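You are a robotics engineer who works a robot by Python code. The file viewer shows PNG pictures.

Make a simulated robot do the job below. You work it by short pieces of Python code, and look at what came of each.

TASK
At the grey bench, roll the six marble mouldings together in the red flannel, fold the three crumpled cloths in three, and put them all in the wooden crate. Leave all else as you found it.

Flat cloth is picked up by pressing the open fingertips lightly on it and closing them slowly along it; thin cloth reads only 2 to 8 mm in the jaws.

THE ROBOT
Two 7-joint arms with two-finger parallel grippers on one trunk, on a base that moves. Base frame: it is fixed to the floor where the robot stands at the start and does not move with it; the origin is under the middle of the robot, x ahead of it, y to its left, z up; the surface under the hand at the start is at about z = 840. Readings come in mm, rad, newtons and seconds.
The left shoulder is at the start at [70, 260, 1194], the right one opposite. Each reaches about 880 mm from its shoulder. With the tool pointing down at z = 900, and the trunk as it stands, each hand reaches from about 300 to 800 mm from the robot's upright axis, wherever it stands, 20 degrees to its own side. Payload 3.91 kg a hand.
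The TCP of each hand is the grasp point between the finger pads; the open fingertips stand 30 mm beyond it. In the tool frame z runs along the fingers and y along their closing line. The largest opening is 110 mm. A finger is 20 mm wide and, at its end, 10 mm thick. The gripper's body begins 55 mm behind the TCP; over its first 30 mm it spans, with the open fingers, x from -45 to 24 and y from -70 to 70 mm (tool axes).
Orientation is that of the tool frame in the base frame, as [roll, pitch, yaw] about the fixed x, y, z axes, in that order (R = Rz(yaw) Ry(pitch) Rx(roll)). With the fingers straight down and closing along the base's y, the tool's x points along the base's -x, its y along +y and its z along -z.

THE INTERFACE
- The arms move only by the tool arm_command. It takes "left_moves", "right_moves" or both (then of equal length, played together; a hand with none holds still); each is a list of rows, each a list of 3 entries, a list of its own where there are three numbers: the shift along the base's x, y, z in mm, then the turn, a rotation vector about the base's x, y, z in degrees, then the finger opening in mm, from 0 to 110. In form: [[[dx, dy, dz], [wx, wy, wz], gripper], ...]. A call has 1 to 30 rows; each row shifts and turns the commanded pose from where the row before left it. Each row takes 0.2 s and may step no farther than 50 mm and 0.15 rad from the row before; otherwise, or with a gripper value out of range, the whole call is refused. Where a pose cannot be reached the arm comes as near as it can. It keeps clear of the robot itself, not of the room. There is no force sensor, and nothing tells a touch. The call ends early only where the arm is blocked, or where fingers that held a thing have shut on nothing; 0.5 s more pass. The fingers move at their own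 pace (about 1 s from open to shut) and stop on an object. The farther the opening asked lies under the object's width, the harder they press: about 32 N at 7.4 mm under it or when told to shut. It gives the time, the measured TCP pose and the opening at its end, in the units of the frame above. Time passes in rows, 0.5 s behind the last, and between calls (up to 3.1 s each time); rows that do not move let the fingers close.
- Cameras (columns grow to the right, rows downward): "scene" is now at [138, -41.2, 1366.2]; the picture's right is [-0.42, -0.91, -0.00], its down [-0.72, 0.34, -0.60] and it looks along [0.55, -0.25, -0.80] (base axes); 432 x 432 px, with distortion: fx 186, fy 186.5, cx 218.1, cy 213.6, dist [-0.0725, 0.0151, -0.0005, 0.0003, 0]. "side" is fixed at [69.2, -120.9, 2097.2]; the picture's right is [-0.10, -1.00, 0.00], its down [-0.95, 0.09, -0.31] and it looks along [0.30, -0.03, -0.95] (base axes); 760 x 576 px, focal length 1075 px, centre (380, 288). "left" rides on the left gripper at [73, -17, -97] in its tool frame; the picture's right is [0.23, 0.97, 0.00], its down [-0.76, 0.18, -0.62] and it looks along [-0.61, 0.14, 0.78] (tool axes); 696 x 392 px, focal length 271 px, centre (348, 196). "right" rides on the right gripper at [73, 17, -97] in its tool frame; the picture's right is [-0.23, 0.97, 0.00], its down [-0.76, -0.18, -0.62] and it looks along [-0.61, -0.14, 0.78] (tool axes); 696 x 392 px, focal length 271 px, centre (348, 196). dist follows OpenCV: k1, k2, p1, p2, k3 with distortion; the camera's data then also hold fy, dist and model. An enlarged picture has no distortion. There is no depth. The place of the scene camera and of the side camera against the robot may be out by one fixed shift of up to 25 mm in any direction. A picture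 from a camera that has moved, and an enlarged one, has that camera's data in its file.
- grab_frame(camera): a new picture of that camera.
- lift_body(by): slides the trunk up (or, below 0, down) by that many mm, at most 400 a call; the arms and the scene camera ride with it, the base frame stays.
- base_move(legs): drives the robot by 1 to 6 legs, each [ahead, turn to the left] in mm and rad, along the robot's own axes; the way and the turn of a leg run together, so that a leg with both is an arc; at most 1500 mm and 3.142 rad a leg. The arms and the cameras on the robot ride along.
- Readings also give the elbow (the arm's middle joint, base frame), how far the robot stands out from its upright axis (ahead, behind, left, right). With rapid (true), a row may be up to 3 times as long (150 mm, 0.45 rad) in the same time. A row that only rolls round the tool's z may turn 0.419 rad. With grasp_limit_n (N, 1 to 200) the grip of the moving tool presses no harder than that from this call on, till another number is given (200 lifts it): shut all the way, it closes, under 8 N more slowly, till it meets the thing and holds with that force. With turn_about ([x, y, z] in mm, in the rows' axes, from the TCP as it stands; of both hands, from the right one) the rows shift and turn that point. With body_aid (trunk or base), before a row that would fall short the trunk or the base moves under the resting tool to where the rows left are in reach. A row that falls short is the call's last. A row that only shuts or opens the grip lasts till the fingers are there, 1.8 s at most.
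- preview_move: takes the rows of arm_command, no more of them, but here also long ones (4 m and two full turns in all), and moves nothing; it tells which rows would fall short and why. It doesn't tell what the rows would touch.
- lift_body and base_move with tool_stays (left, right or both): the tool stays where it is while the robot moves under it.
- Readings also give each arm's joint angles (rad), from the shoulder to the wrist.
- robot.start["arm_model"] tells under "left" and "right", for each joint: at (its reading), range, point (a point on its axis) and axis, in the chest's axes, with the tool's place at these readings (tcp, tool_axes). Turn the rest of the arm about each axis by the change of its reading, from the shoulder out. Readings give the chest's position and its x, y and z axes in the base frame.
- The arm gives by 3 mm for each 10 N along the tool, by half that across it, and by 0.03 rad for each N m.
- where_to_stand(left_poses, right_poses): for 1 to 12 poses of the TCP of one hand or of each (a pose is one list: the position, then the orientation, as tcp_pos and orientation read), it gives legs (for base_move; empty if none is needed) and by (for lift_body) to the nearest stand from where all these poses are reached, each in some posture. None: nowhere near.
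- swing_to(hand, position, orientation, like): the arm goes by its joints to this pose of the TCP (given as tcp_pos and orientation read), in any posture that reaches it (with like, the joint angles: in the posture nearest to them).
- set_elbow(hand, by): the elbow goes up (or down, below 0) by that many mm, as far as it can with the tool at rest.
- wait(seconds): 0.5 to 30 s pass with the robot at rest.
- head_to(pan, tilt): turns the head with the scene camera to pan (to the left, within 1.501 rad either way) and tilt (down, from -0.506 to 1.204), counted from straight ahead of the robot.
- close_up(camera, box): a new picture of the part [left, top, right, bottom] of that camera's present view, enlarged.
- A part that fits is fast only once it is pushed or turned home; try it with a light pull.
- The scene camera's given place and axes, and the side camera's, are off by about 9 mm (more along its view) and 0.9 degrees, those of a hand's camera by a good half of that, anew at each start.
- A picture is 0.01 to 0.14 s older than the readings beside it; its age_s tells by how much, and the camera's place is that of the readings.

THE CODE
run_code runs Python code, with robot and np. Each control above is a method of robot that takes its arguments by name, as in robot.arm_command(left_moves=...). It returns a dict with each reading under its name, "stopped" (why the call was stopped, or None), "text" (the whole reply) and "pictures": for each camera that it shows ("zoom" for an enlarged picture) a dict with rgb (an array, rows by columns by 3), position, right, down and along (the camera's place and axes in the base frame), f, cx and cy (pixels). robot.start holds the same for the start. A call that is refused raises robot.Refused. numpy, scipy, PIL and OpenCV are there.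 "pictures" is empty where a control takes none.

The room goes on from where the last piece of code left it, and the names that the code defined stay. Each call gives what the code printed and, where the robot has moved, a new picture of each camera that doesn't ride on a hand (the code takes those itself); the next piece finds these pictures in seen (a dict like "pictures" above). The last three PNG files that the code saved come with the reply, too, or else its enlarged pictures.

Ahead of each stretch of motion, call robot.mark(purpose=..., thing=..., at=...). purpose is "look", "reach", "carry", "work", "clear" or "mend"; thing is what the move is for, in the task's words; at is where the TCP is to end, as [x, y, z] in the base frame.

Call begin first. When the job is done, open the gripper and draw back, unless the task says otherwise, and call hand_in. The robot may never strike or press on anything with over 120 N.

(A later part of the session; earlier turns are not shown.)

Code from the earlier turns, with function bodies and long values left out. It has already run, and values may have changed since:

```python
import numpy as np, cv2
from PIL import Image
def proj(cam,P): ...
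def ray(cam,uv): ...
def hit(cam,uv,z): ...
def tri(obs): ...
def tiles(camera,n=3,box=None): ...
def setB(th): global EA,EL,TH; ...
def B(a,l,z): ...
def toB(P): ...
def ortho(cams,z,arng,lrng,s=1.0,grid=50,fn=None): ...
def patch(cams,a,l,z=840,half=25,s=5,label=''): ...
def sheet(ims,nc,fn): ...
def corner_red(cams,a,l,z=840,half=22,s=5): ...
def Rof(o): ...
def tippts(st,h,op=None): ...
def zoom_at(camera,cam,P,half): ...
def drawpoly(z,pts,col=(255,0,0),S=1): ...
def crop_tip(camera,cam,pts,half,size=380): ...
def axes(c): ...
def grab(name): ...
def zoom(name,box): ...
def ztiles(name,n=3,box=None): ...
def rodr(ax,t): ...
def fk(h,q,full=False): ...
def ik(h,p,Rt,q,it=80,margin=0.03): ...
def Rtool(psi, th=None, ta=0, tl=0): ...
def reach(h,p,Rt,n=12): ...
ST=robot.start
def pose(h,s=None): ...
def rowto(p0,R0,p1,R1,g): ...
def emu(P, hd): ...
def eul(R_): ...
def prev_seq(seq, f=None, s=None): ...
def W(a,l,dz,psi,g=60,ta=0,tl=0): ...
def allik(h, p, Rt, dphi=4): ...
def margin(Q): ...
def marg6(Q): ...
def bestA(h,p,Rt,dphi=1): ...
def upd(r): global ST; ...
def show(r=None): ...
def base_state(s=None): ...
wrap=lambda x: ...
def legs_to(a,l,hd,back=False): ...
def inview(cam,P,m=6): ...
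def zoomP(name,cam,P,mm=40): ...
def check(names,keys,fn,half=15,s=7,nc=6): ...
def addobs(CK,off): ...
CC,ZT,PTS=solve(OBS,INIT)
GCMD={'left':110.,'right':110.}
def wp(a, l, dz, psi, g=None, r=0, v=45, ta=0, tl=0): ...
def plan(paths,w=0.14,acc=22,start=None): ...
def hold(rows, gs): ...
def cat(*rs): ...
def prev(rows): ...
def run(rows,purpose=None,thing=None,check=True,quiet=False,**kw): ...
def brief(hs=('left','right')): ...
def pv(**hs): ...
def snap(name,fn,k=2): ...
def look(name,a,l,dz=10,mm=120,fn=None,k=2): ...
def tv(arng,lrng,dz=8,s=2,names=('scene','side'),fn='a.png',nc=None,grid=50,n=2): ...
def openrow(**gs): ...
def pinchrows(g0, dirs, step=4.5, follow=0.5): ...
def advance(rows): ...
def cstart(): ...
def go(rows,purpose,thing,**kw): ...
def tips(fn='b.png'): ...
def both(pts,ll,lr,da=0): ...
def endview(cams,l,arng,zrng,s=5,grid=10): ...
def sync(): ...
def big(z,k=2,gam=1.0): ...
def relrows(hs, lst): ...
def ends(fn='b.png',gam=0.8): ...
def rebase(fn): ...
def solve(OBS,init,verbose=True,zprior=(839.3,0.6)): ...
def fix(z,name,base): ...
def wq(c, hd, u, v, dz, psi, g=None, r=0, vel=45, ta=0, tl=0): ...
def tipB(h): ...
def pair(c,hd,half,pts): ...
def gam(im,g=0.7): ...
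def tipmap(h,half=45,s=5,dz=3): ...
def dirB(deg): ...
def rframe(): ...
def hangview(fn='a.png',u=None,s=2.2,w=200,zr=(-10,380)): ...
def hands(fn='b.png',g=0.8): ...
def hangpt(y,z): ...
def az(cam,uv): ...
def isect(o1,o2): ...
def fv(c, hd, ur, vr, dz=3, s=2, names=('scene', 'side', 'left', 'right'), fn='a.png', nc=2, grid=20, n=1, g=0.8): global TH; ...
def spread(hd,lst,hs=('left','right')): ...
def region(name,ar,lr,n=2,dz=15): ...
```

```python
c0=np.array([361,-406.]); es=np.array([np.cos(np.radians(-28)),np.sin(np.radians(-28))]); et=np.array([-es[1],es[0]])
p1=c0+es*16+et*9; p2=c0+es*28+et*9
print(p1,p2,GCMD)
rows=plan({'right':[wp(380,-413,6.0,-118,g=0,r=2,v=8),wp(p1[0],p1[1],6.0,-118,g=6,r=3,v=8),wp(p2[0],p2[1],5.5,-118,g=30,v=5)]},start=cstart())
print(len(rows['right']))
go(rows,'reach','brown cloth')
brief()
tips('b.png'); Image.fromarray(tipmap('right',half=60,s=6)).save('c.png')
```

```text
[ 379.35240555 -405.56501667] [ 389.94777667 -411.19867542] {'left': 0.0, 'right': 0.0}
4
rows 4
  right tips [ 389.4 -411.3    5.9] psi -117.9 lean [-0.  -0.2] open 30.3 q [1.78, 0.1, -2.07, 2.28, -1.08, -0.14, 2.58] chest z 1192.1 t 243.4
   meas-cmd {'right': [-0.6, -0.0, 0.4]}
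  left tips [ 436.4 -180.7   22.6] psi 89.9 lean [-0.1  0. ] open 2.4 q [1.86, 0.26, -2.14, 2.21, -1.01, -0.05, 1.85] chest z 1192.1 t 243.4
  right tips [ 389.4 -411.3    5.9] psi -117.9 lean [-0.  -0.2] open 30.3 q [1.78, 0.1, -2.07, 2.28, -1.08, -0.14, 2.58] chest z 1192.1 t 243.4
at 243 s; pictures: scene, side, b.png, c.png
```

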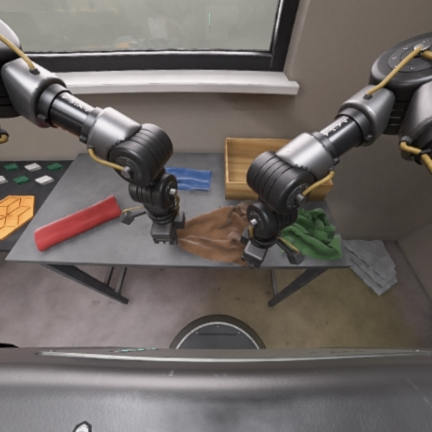

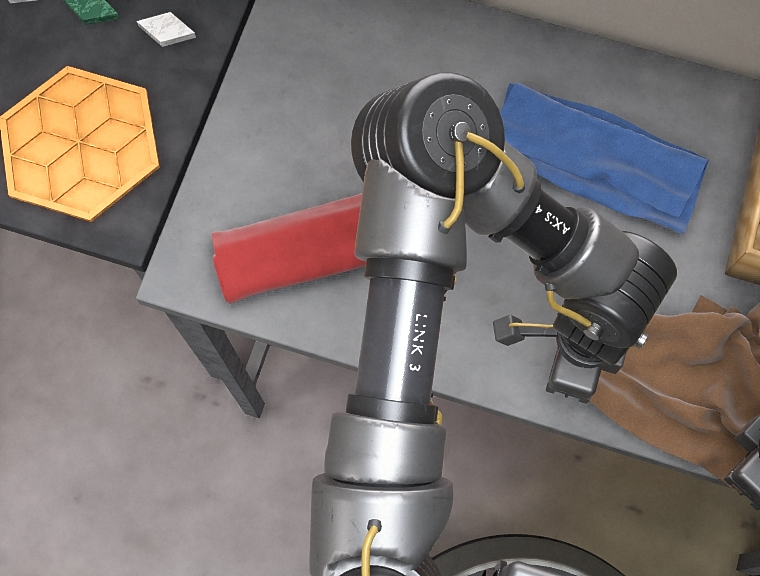

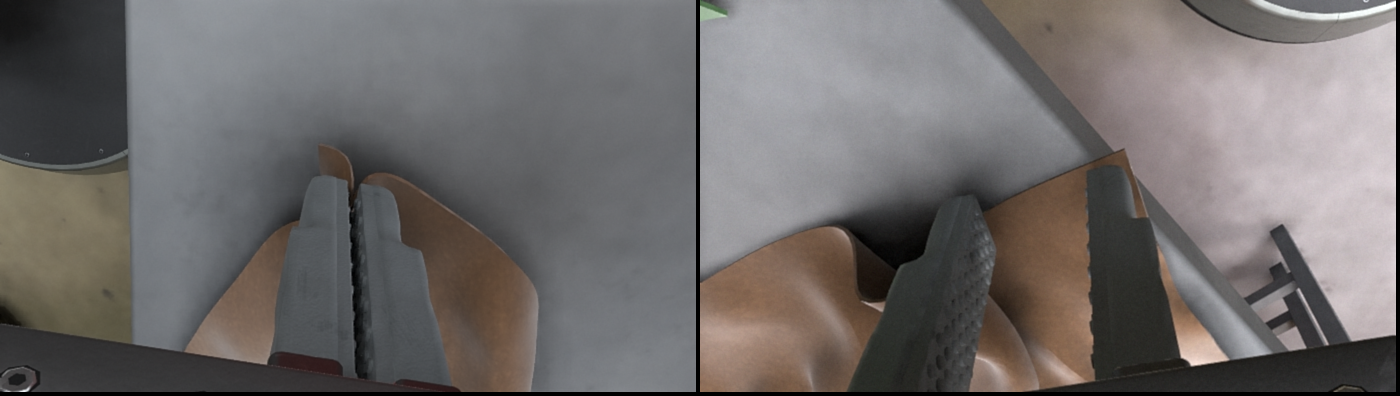

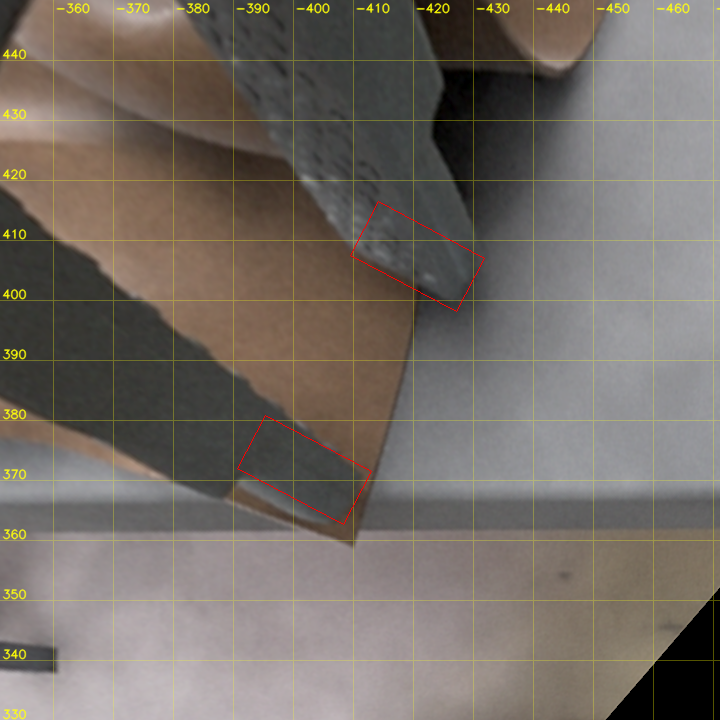

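```python
rows=plan({'right':[wp(390.5,-407,5.0,-108,g=30,r=2,v=6),wp(390.5,-407,-0.2,-108,g=30,v=3)]},start=cstart())
rows=cat(rows,pinchrows(30,{'right':dirB(-18)}))
go(rows,'reach','brown cloth')
brief()
tips('b.png')
```

```text
rows 13
  right tips [ 401.1 -410.2    3.3] psi -107.8 lean [-0.1  0.3] open 2.4 q [1.77, 0.13, -2.07, 2.24, -1.07, -0.12, 2.35] chest z 1192.2 t 246.1
   meas-cmd {'right': [-1.7, 0.7, 3.5]}
  left tips [ 435.2 -180.3   22.7] psi 89.9 lean [ 0.  -0.1] open 2.4 q [1.86, 0.26, -2.14, 2.22, -1.01, -0.05, 1.85] chest z 1192.2 t 246.1
  right tips [ 401.1 -410.2    3.3] psi -107.8 lean [-0.1  0.3] open 2.4 q [1.77, 0.13, -2.07, 2.24, -1.07, -0.12, 2.35] chest z 1192.2 t 246.1
at 246 s; pictures: scene, side, b.png
```

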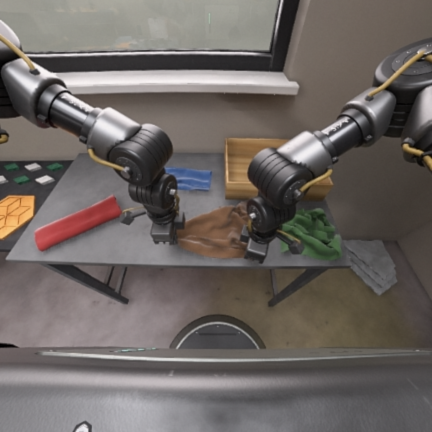

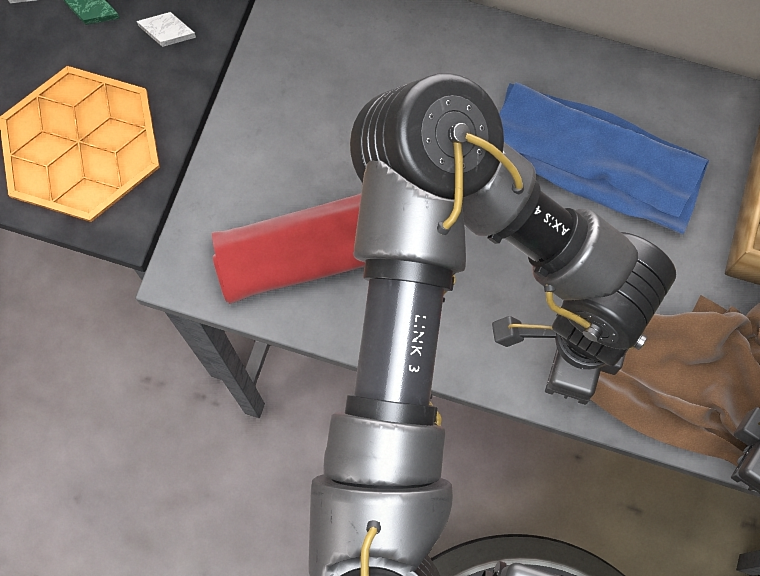

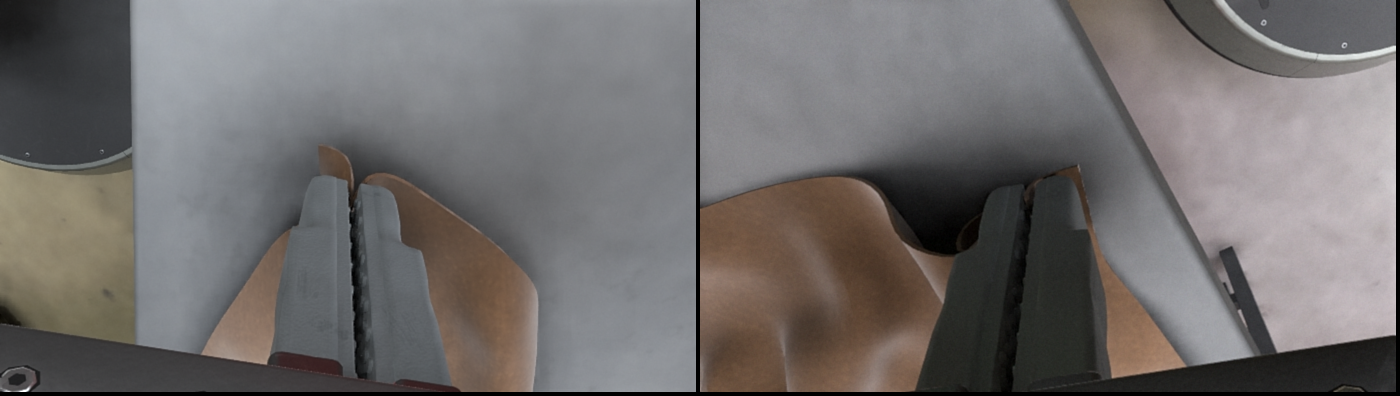

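```python
c,hd=rframe(); print(c,hd)
paths={'left':[wp(440,-181,70,90,r=30,v=22),wq(c,hd,460,130,230,90,r=60,vel=34),wq(c,hd,505,126,335,90,vel=30)],
       'right':[wp(412,-410,66,-104,r=30,v=22),wq(c,hd,455,-102,230,-92,r=60,vel=34),wq(c,hd,505,-107,335,-90,vel=30)]}
rows=plan(paths,start=cstart()); print(len(rows['left']))
go(rows,'carry','brown cloth')
brief()
hangview('a.png'); hands('b.png')
```

```text
[  40.54215012 -319.59941186] 0.3600330952143953
14
rows 14
  left tips [ 544.9 -190.8  335.8] psi 90.3 lean [-0.1 -0. ] open 2.4 q [2.46, 0.2, -2.1, 1.62, -1.23, 0.85, 1.34] chest z 1193.0 t 249.4
  right tips [ 545.8 -424.1  335.5] psi -89.8 lean [ 0.2 -0.1] open 2.4 q [2.45, 0.16, -2.08, 1.6, -1.22, 0.85, 1.37] chest z 1193.0 t 249.4
   meas-cmd {'left': [0.2, -0.4, 0.8], 'right': [-0.5, -0.7, 0.5]}
  left tips [ 544.9 -190.8  335.8] psi 90.3 lean [-0.1 -0. ] open 2.4 q [2.46, 0.2, -2.1, 1.62, -1.23, 0.85, 1.34] chest z 1193.0 t 249.4
  right tips [ 545.8 -424.1  335.5] psi -89.8 lean [ 0.2 -0.1] open 2.4 q [2.45, 0.16, -2.08, 1.6, -1.22, 0.85, 1.37] chest z 1193.0 t 249.4
at 253 s; pictures: scene, side, a.png, b.png
```

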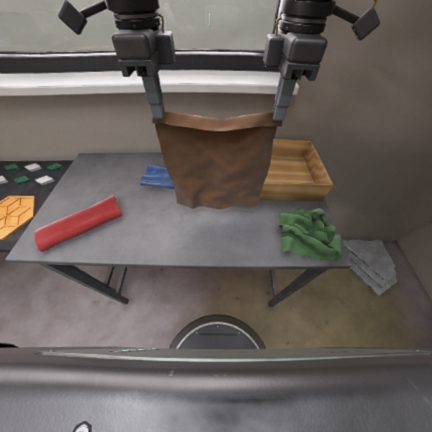

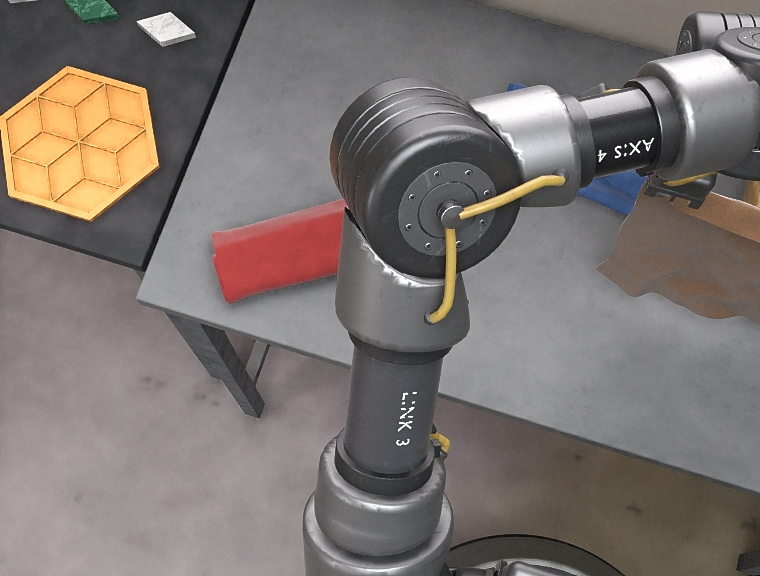

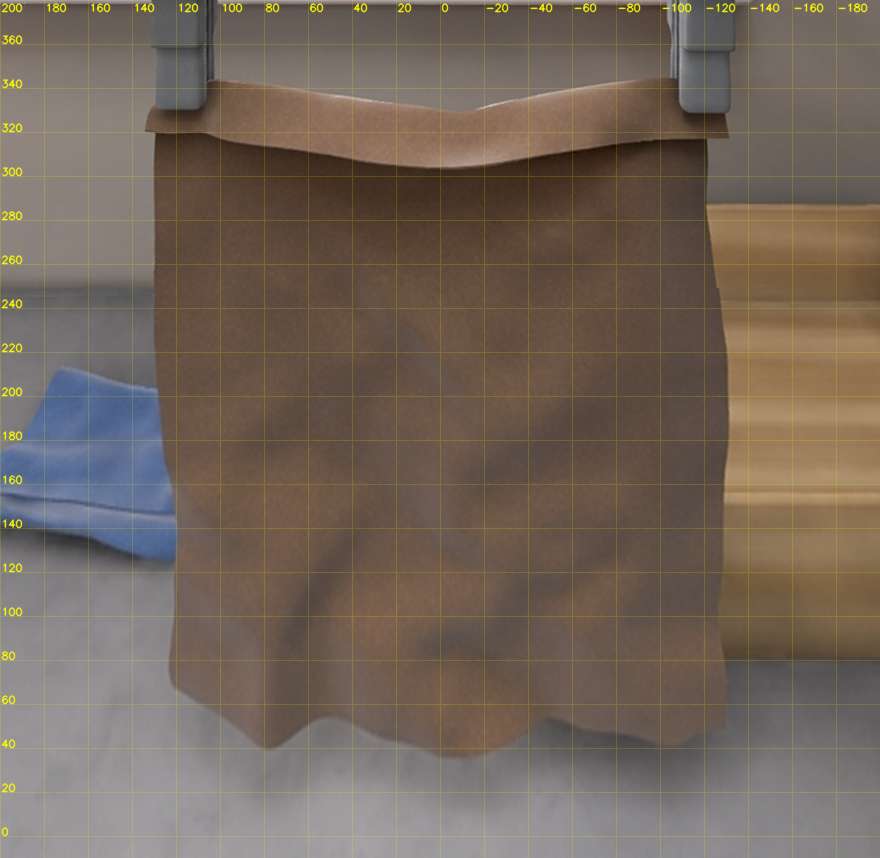

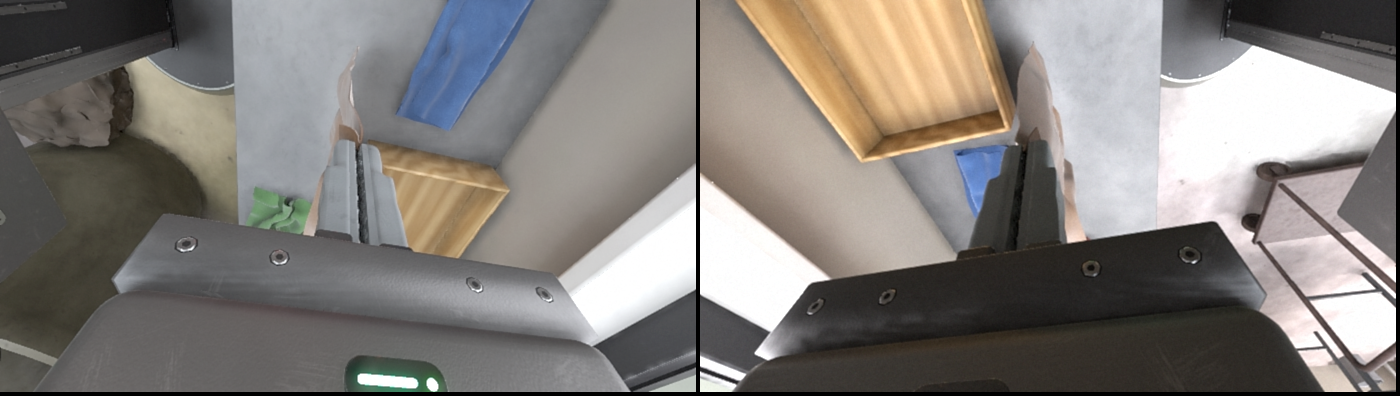

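```python
fv((0,0),0,(350,620),(-730,-460),names=('scene',),s=3.2,n=2,fn='c.png',nc=1,dz=8)
robot.mark(purpose='carry',thing='brown cloth',at=[float(x) for x in B(515,-150,ZT+365)])
rebase(lambda: robot.base_move(legs=[[0.,float(np.radians(19.5))]]))
c,hd=rframe(); print(c,hd)
DU=-80
HALF=117.5
def pr(pts,v0=0):
    return {'left':[wq(c,hd,p[0],v0+HALF,p[1],90,**p[2]) for p in pts],'right':[wq(c,hd,p[0],v0-HALF,p[1],-90,**p[2]) for p in pts]}
rows=plan(pr([(636+DU,312,dict(r=10,vel=20)),(622+DU,290,dict(r=10,vel=14)),(570+DU,266,dict(r=25,vel=18)),(520+DU,216,dict(vel=18))]),start=cstart())
print(len(rows['left']))
go(rows,'work','brown cloth')
brief()
fv(c,hd,(400,620),(-170,170),names=('left','right'),s=2,fn='a.png')
hands('b.png')
```

```text
base at [  41.5 -319.1 1193. ] heading 19.8 stopped None
  left tips [473.5 -30.  335.2] psi 109.7 lean [-0.  -0.1] open 2.0 q [2.45, 0.2, -2.09, 1.62, -1.23, 0.84, 1.34] chest z 1193.0 t 254.4
  right tips [ 552.  -249.3  335.2] psi -69.9 lean [0.2 0.1] open 2.4 q [2.44, 0.16, -2.08, 1.6, -1.22, 0.85, 1.36] chest z 1193.0 t 254.4
[  41.51011422 -319.06739166] 19.76991841640512
13
rows 13
  left tips [416.3 -61.4 217.2] psi 109.7 lean [-0.  -0.1] open 2.0 q [2.26, 0.29, -1.96, 2.05, -1.11, 0.5, 1.75] chest z 1193.1 t 258.2
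  right tips [ 495.5 -282.7  216.6] psi -69.9 lean [0.2 0.1] open 2.4 q [2.26, 0.29, -1.97, 2.06, -1.1, 0.5, 1.74] chest z 1193.1 t 258.2
   meas-cmd {'left': [0.5, -1.7, 1.2], 'right': [0.1, -1.9, 0.6]}
  left tips [416.3 -61.4 217.2] psi 109.7 lean [-0.  -0.1] open 2.0 q [2.26, 0.29, -1.96, 2.05, -1.11, 0.5, 1.75] chest z 1193.1 t 258.2
  right tips [ 495.5 -282.7  216.6] psi -69.9 lean [0.2 0.1] open 2.4 q [2.26, 0.29, -1.97, 2.06, -1.1, 0.5, 1.74] chest z 1193.1 t 258.2
at 259 s; pictures: scene, side, c.png, a.png, b.png
```

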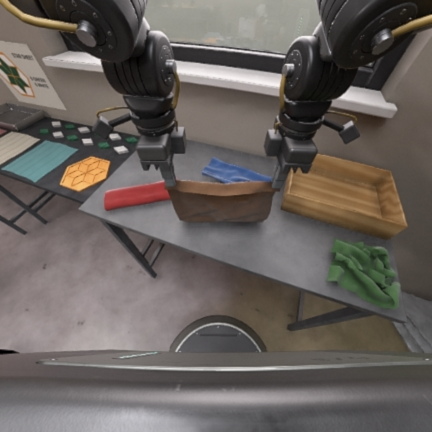

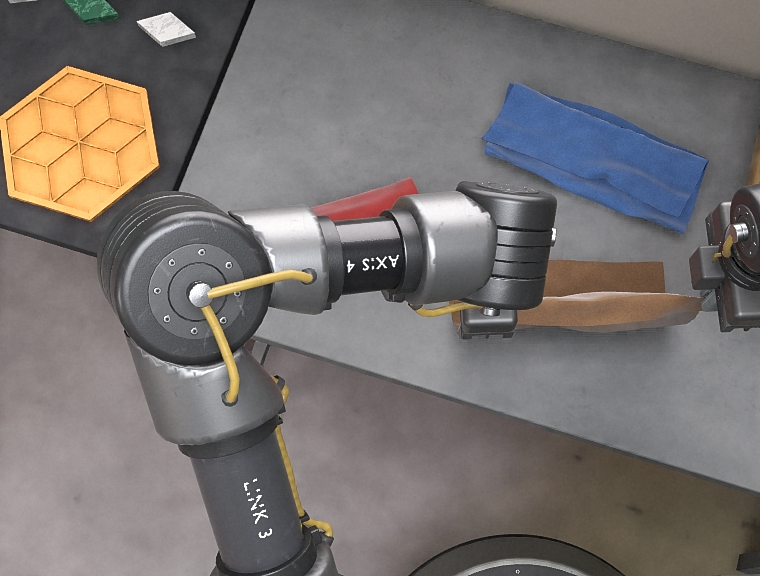

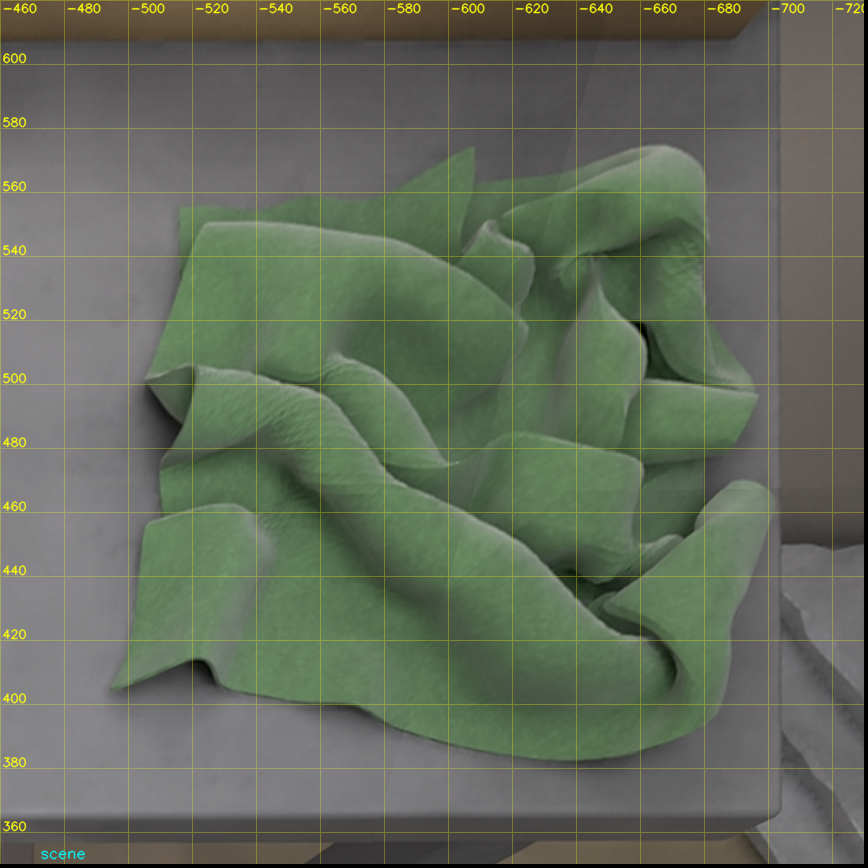

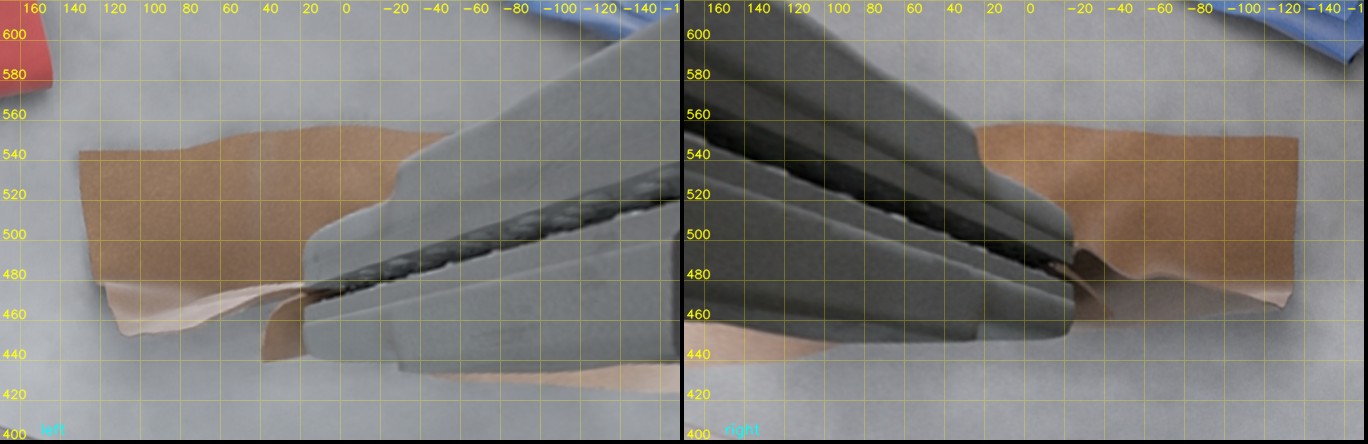

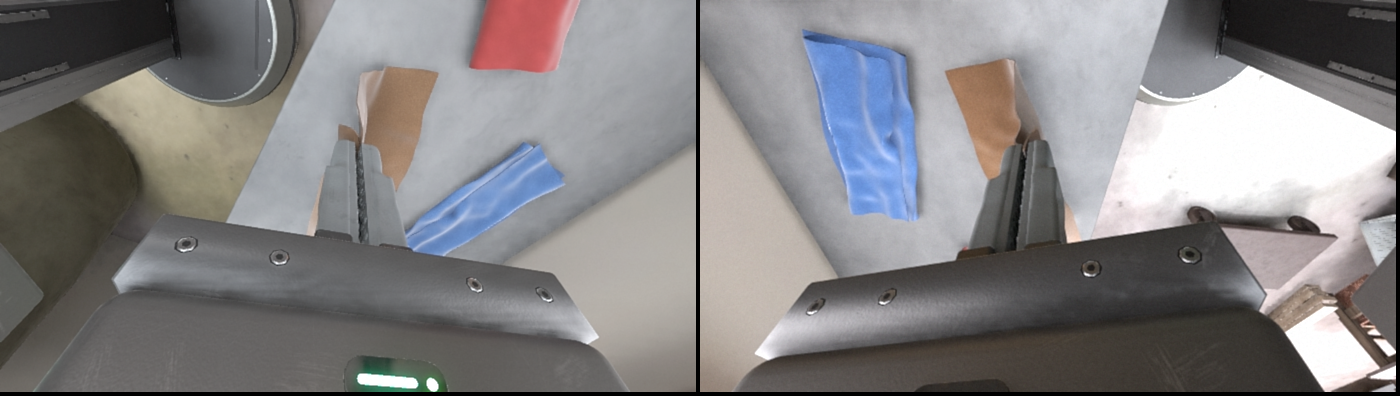

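```python
rows=plan(pr([(446,206,dict(r=6,vel=10)),(456,194,dict(r=8,vel=12)),(537,120,dict(vel=18))]),start=cstart())
print(len(rows['left']))
go(rows,'work','brown cloth')
fv(c,hd,(400,620),(-170,170),names=('left','right','scene','side'),s=2,fn='a.png')
ends('b.png')
```

```text
9
rows 9
  left tips [507.6 -28.1 120.2] psi 109.6 lean [-0.  -0.1] open 2.0 q [2.03, 0.2, -2.14, 1.69, -1.05, 0.39, 1.47] chest z 1193.4 t 261.2
  right tips [ 586.3 -249.6  119.9] psi -69.9 lean [0.1 0. ] open 2.4 q [2.03, 0.2, -2.14, 1.7, -1.04, 0.39, 1.47] chest z 1193.4 t 261.2
   meas-cmd {'left': [0.5, -1.2, 0.2], 'right': [-0.4, -1.6, -0.1]}
at 261 s; pictures: scene, side, a.png, b.png
```

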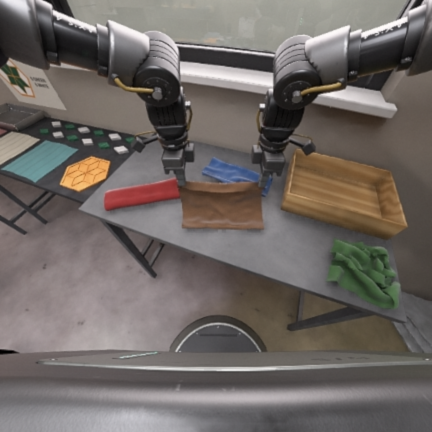

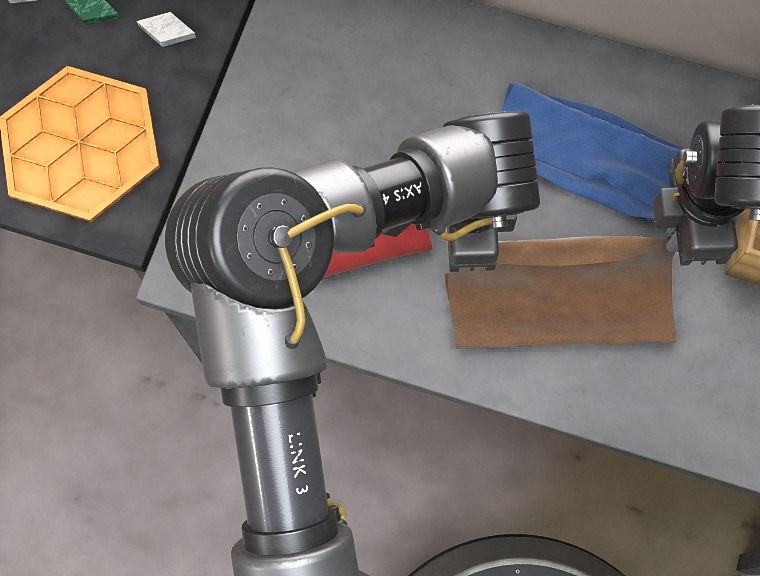

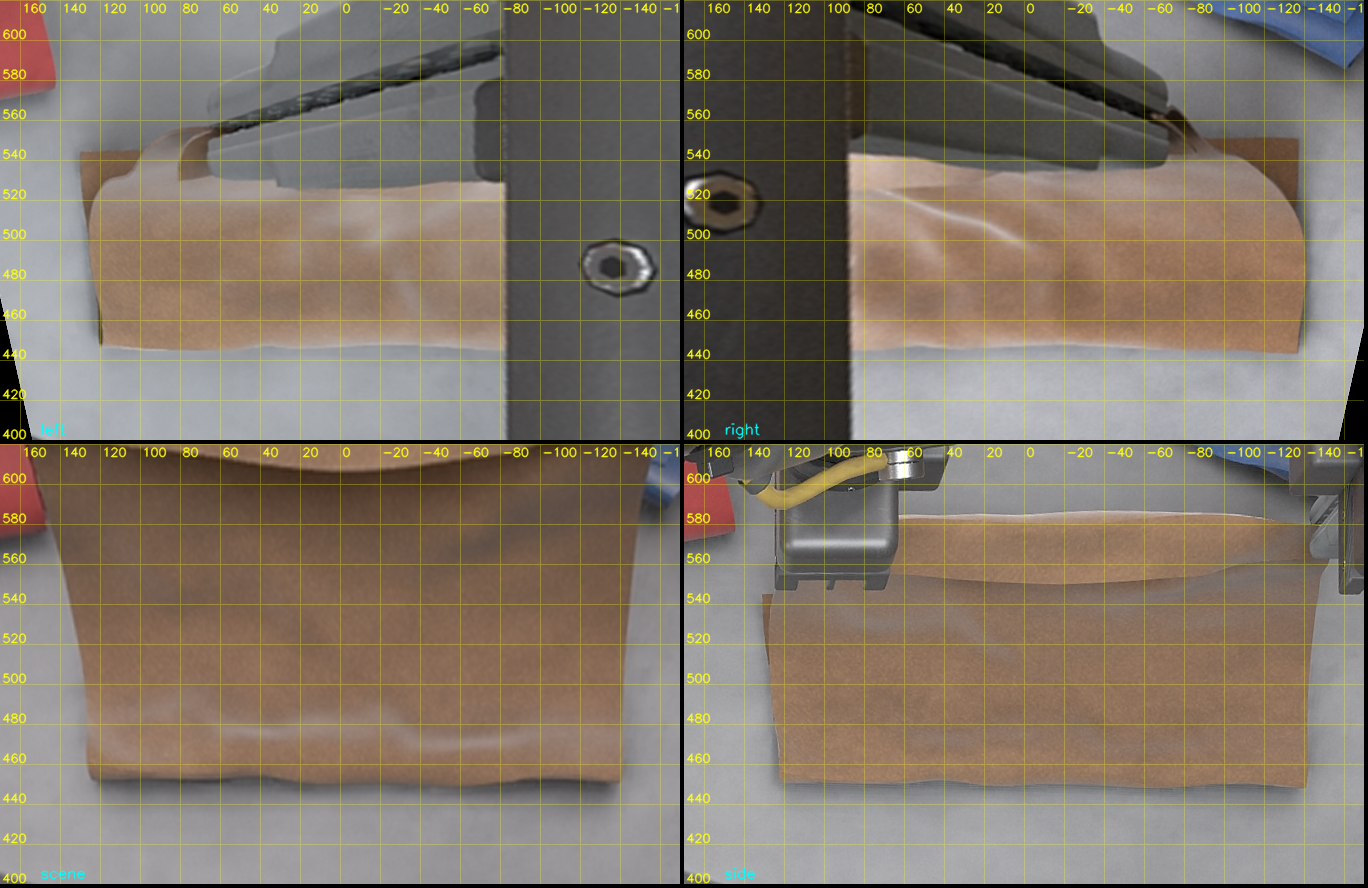

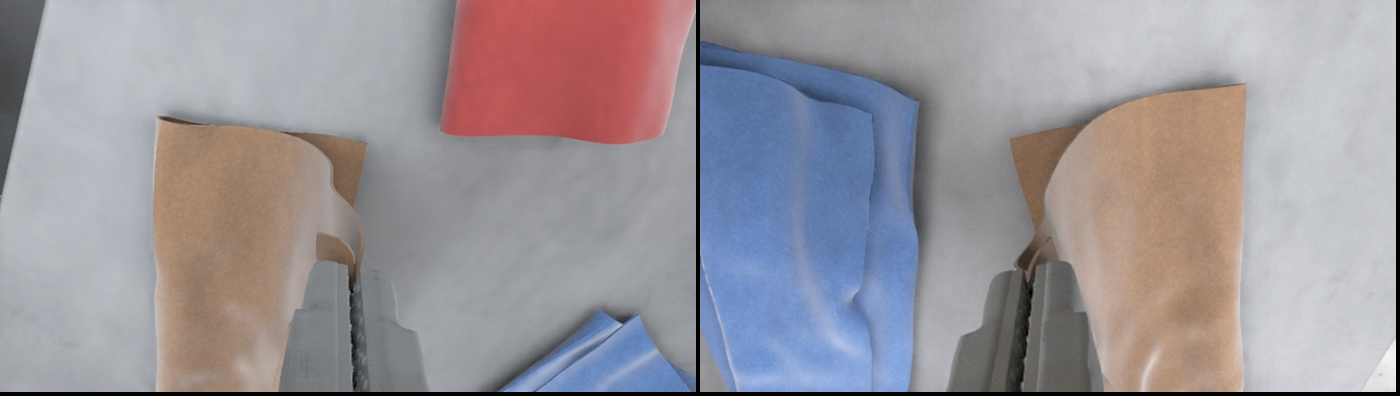

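```python
rows=plan(pr([(557,100,dict(r=8,vel=12)),(551,84,dict(r=8,vel=12)),(494,36,dict(r=10,vel=16)),(474,22,dict(vel=10))]),start=cstart())
print(len(rows['left']))
go(rows,'work','brown cloth')
fv(c,hd,(400,620),(-170,170),names=('left','right','scene','side'),s=2,fn='a.png')
ends('b.png')
```

```text
12
rows 12
  left tips [448.3 -49.6  23.1] psi 109.7 lean [-0.  -0.1] open 2.0 q [1.87, 0.2, -2.18, 1.9, -0.96, 0.11, 1.64] chest z 1193.8 t 264.2
  right tips [ 527.  -271.    22.1] psi -69.9 lean [0.2 0.2] open 2.4 q [1.87, 0.2, -2.19, 1.91, -0.96, 0.1, 1.64] chest z 1193.8 t 264.2
   meas-cmd {'left': [0.5, -1.4, 1.1], 'right': [-0.4, -1.8, 0.1]}
at 264 s; pictures: scene, side, a.png, b.png
```

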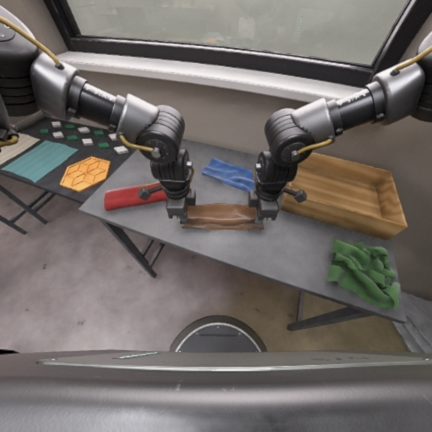

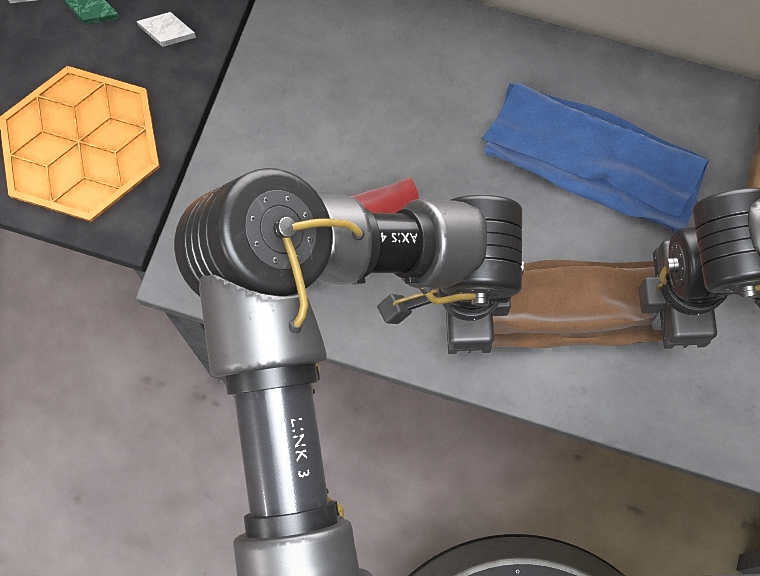

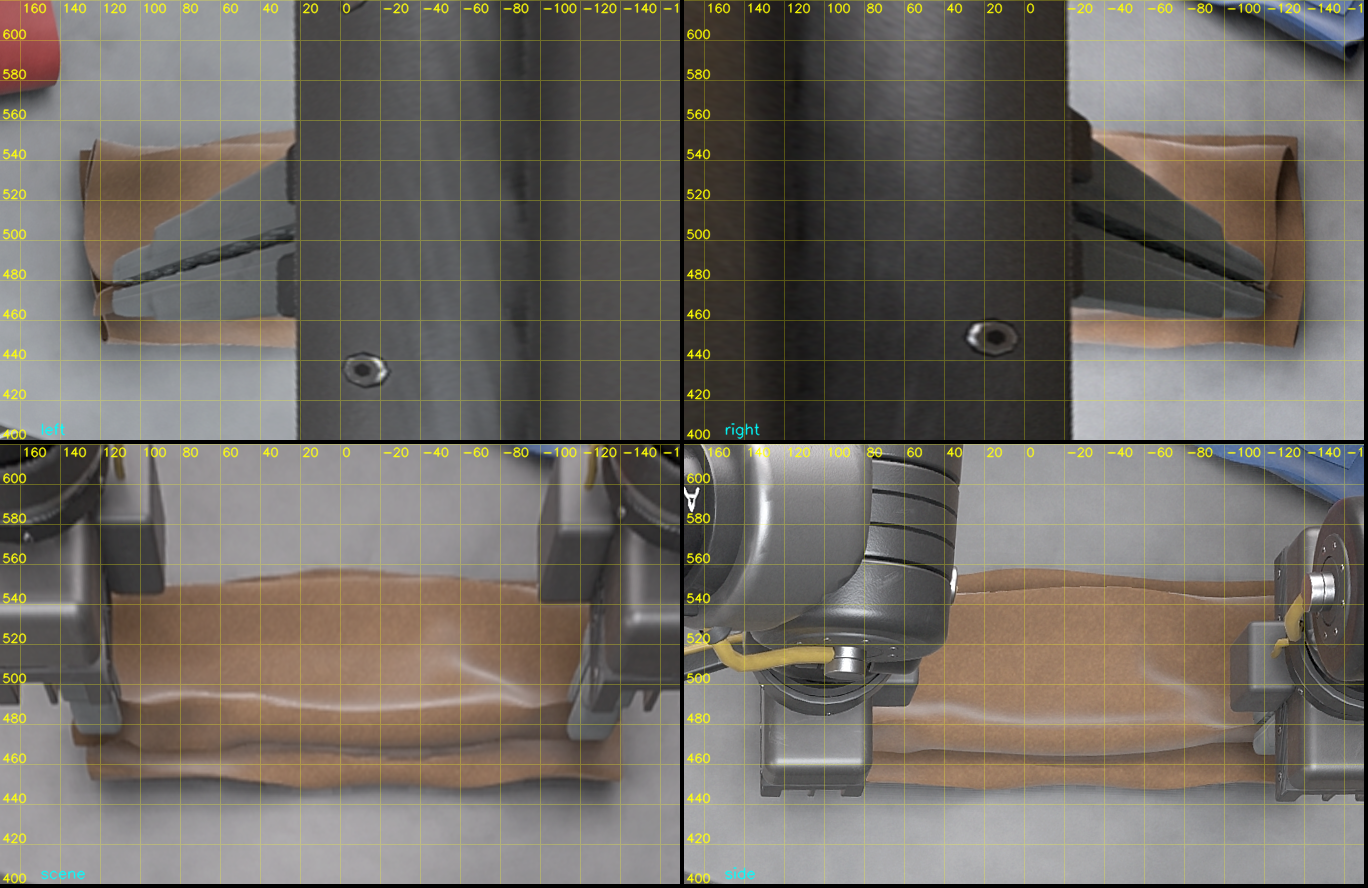

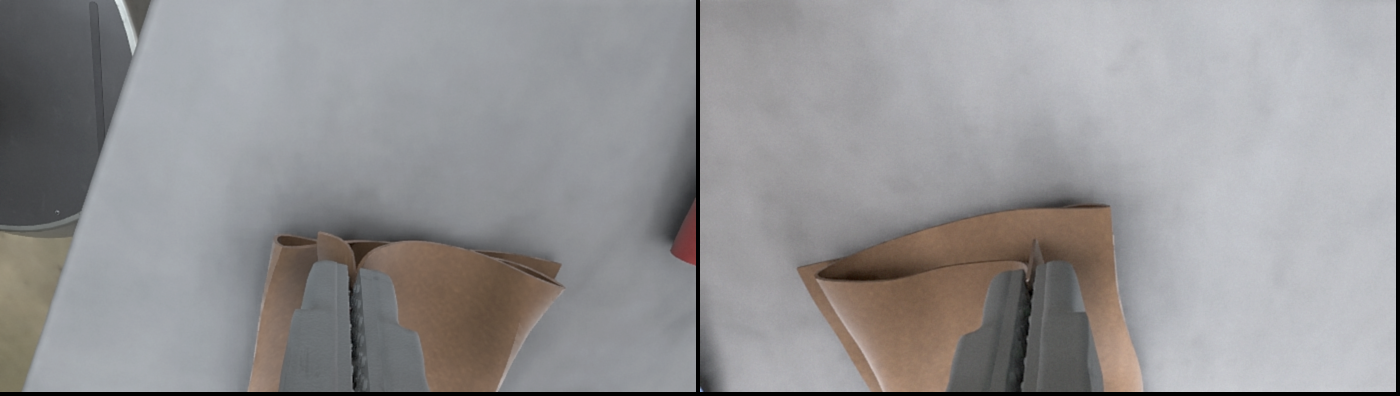

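```python
rows=plan(pr([(478,15,dict(r=3,vel=8)),(484,8,dict(r=2,vel=6)),(484,4.7,dict(vel=3))]),start=cstart())
rows=cat(rows,spread(hd,[(-4,0,10),(-4,0,16),(-4,0,22),(-4,0,28),(-3,0,33)]),spread(hd,[(0,3,33),(0,10,33),(0,25,33),(0,25,33)]))
print(len(rows['left']))
go(rows,'work','brown cloth')
fv(c,hd,(400,620),(-170,170),names=('left','right','scene','side'),s=2,fn='a.png')
ends('b.png')
```

```text
13
rows 13
  left tips [439.4 -52.   68.5] psi 109.6 lean [ 0.  -0.1] open 33.3 q [1.96, 0.23, -2.13, 1.98, -1.0, 0.18, 1.69] chest z 1192.8 t 267.4
  right tips [ 518.4 -273.8   68.2] psi -69.9 lean [0.3 0.1] open 33.0 q [1.97, 0.22, -2.14, 1.98, -1.0, 0.17, 1.69] chest z 1192.8 t 267.4
   meas-cmd {'left': [0.1, -0.7, 0.8], 'right': [-0.6, -1.5, 0.5]}
at 267 s; pictures: scene, side, a.png, b.png
```

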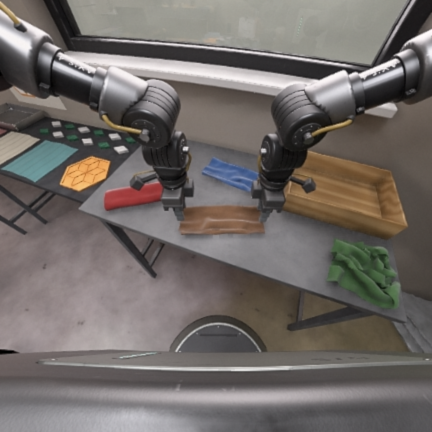

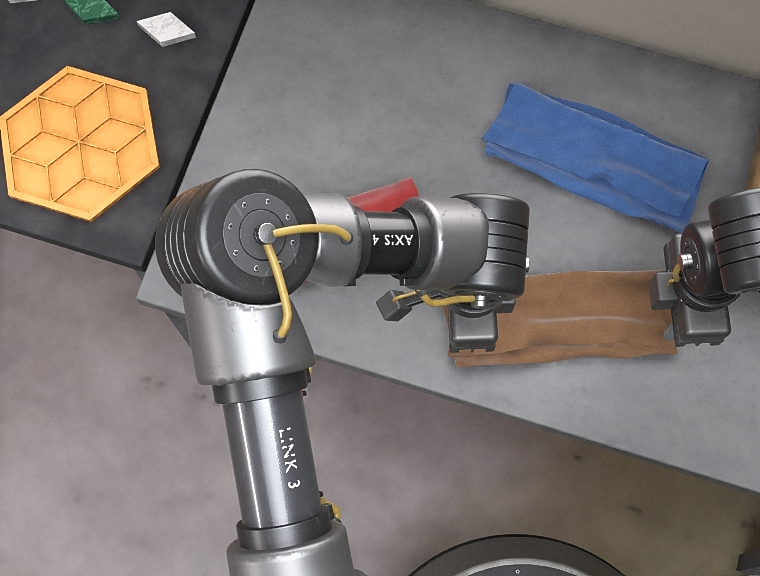

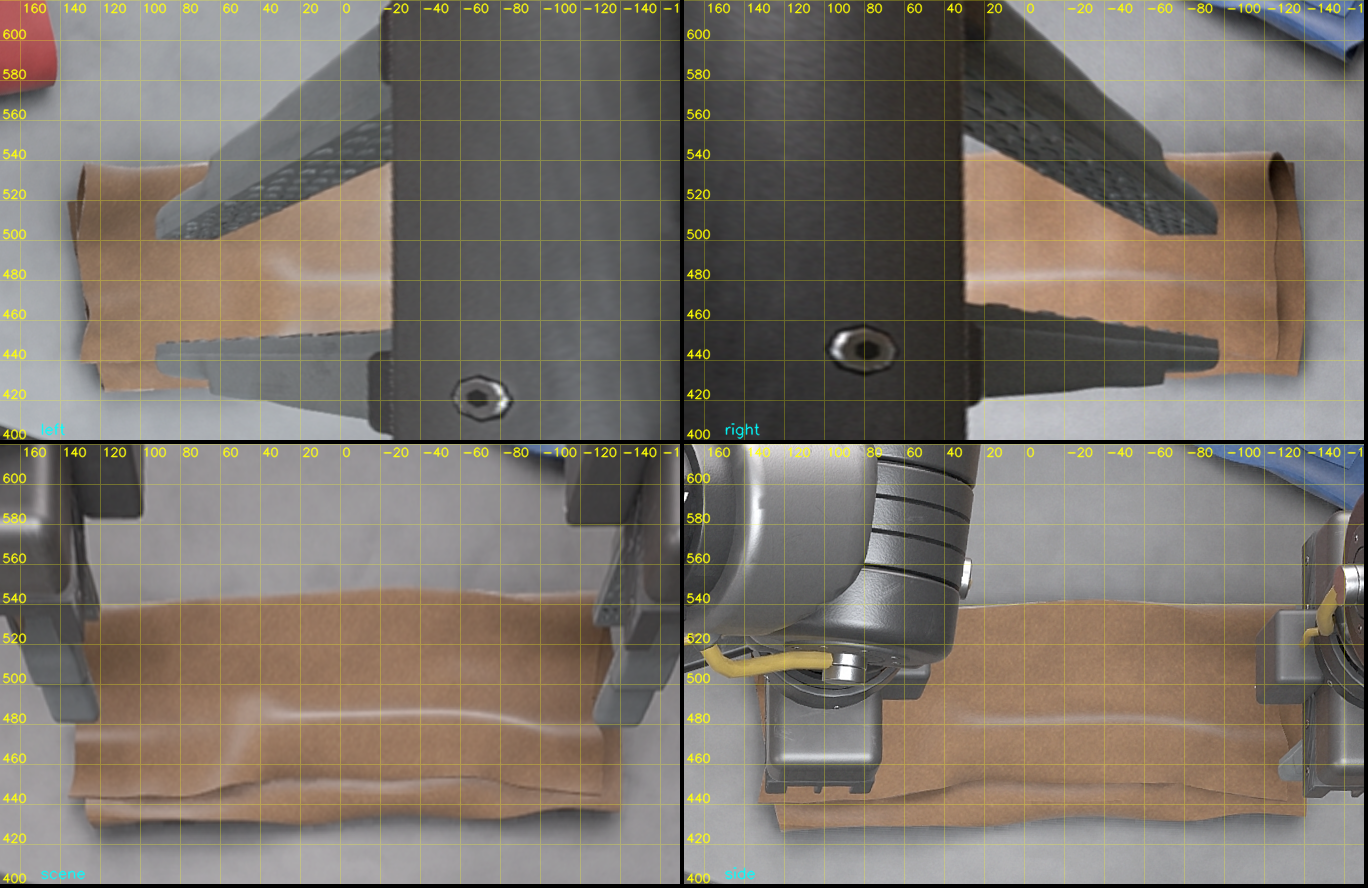

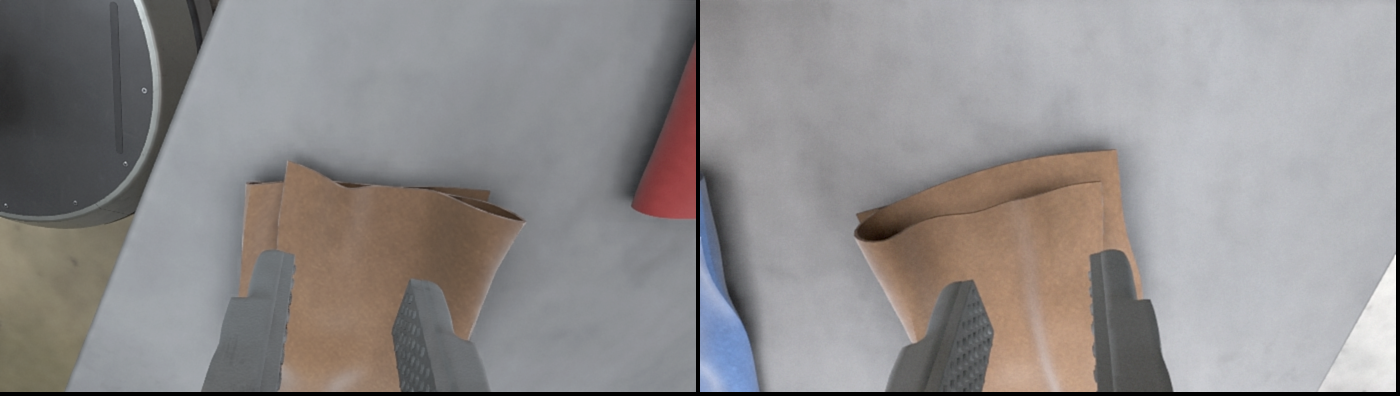

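```python
print({k:v for k,v in ST.items() if 'stand' in k or 'elbow' in k or 'out' in k})
robot.mark(purpose='reach',thing='green cloth',at=[float(x) for x in B(500,-450,ZT+98)])
rebase(lambda: robot.base_move(legs=[[0.,float(np.radians(-47.8))]]))
sync()
c,hd=rframe(); print(c,hd)
fv((0,0),0,(350,620),(-730,-460),names=('scene','left','right'),s=2.4,n=2,fn='a.png',nc=3,dz=8)
hands('b.png')
```

```text
{'left_elbow': [353.0, -19.0, 1321.0], 'right_elbow': [310.0, -657.0, 1322.0], "left joints allow a turn about the tool's z of": [4.712, -1.396], "right joints allow a turn about the tool's z of": [1.396, -4.712], 'stands out': [520.0, 280.0, 390.0, 390.0]}
base at [  42.3 -319.3 1192.8] heading -28.6 stopped None
  left tips [ 506.7 -439.1   68.1] psi 61.2 lean [-0.  -0.1] open 33.3 q [1.96, 0.23, -2.13, 1.98, -1.0, 0.18, 1.69] chest z 1192.8 t 270.1
  right tips [ 393.1 -645.1   67.9] psi -118.3 lean [ 0.3 -0.2] open 33.0 q [1.96, 0.23, -2.13, 1.98, -1.0, 0.17, 1.69] chest z 1192.8 t 270.1
[  42.26010637 -319.2853636 ] -28.59386029610147
at 270 s; pictures: scene, side, a.png, b.png
```

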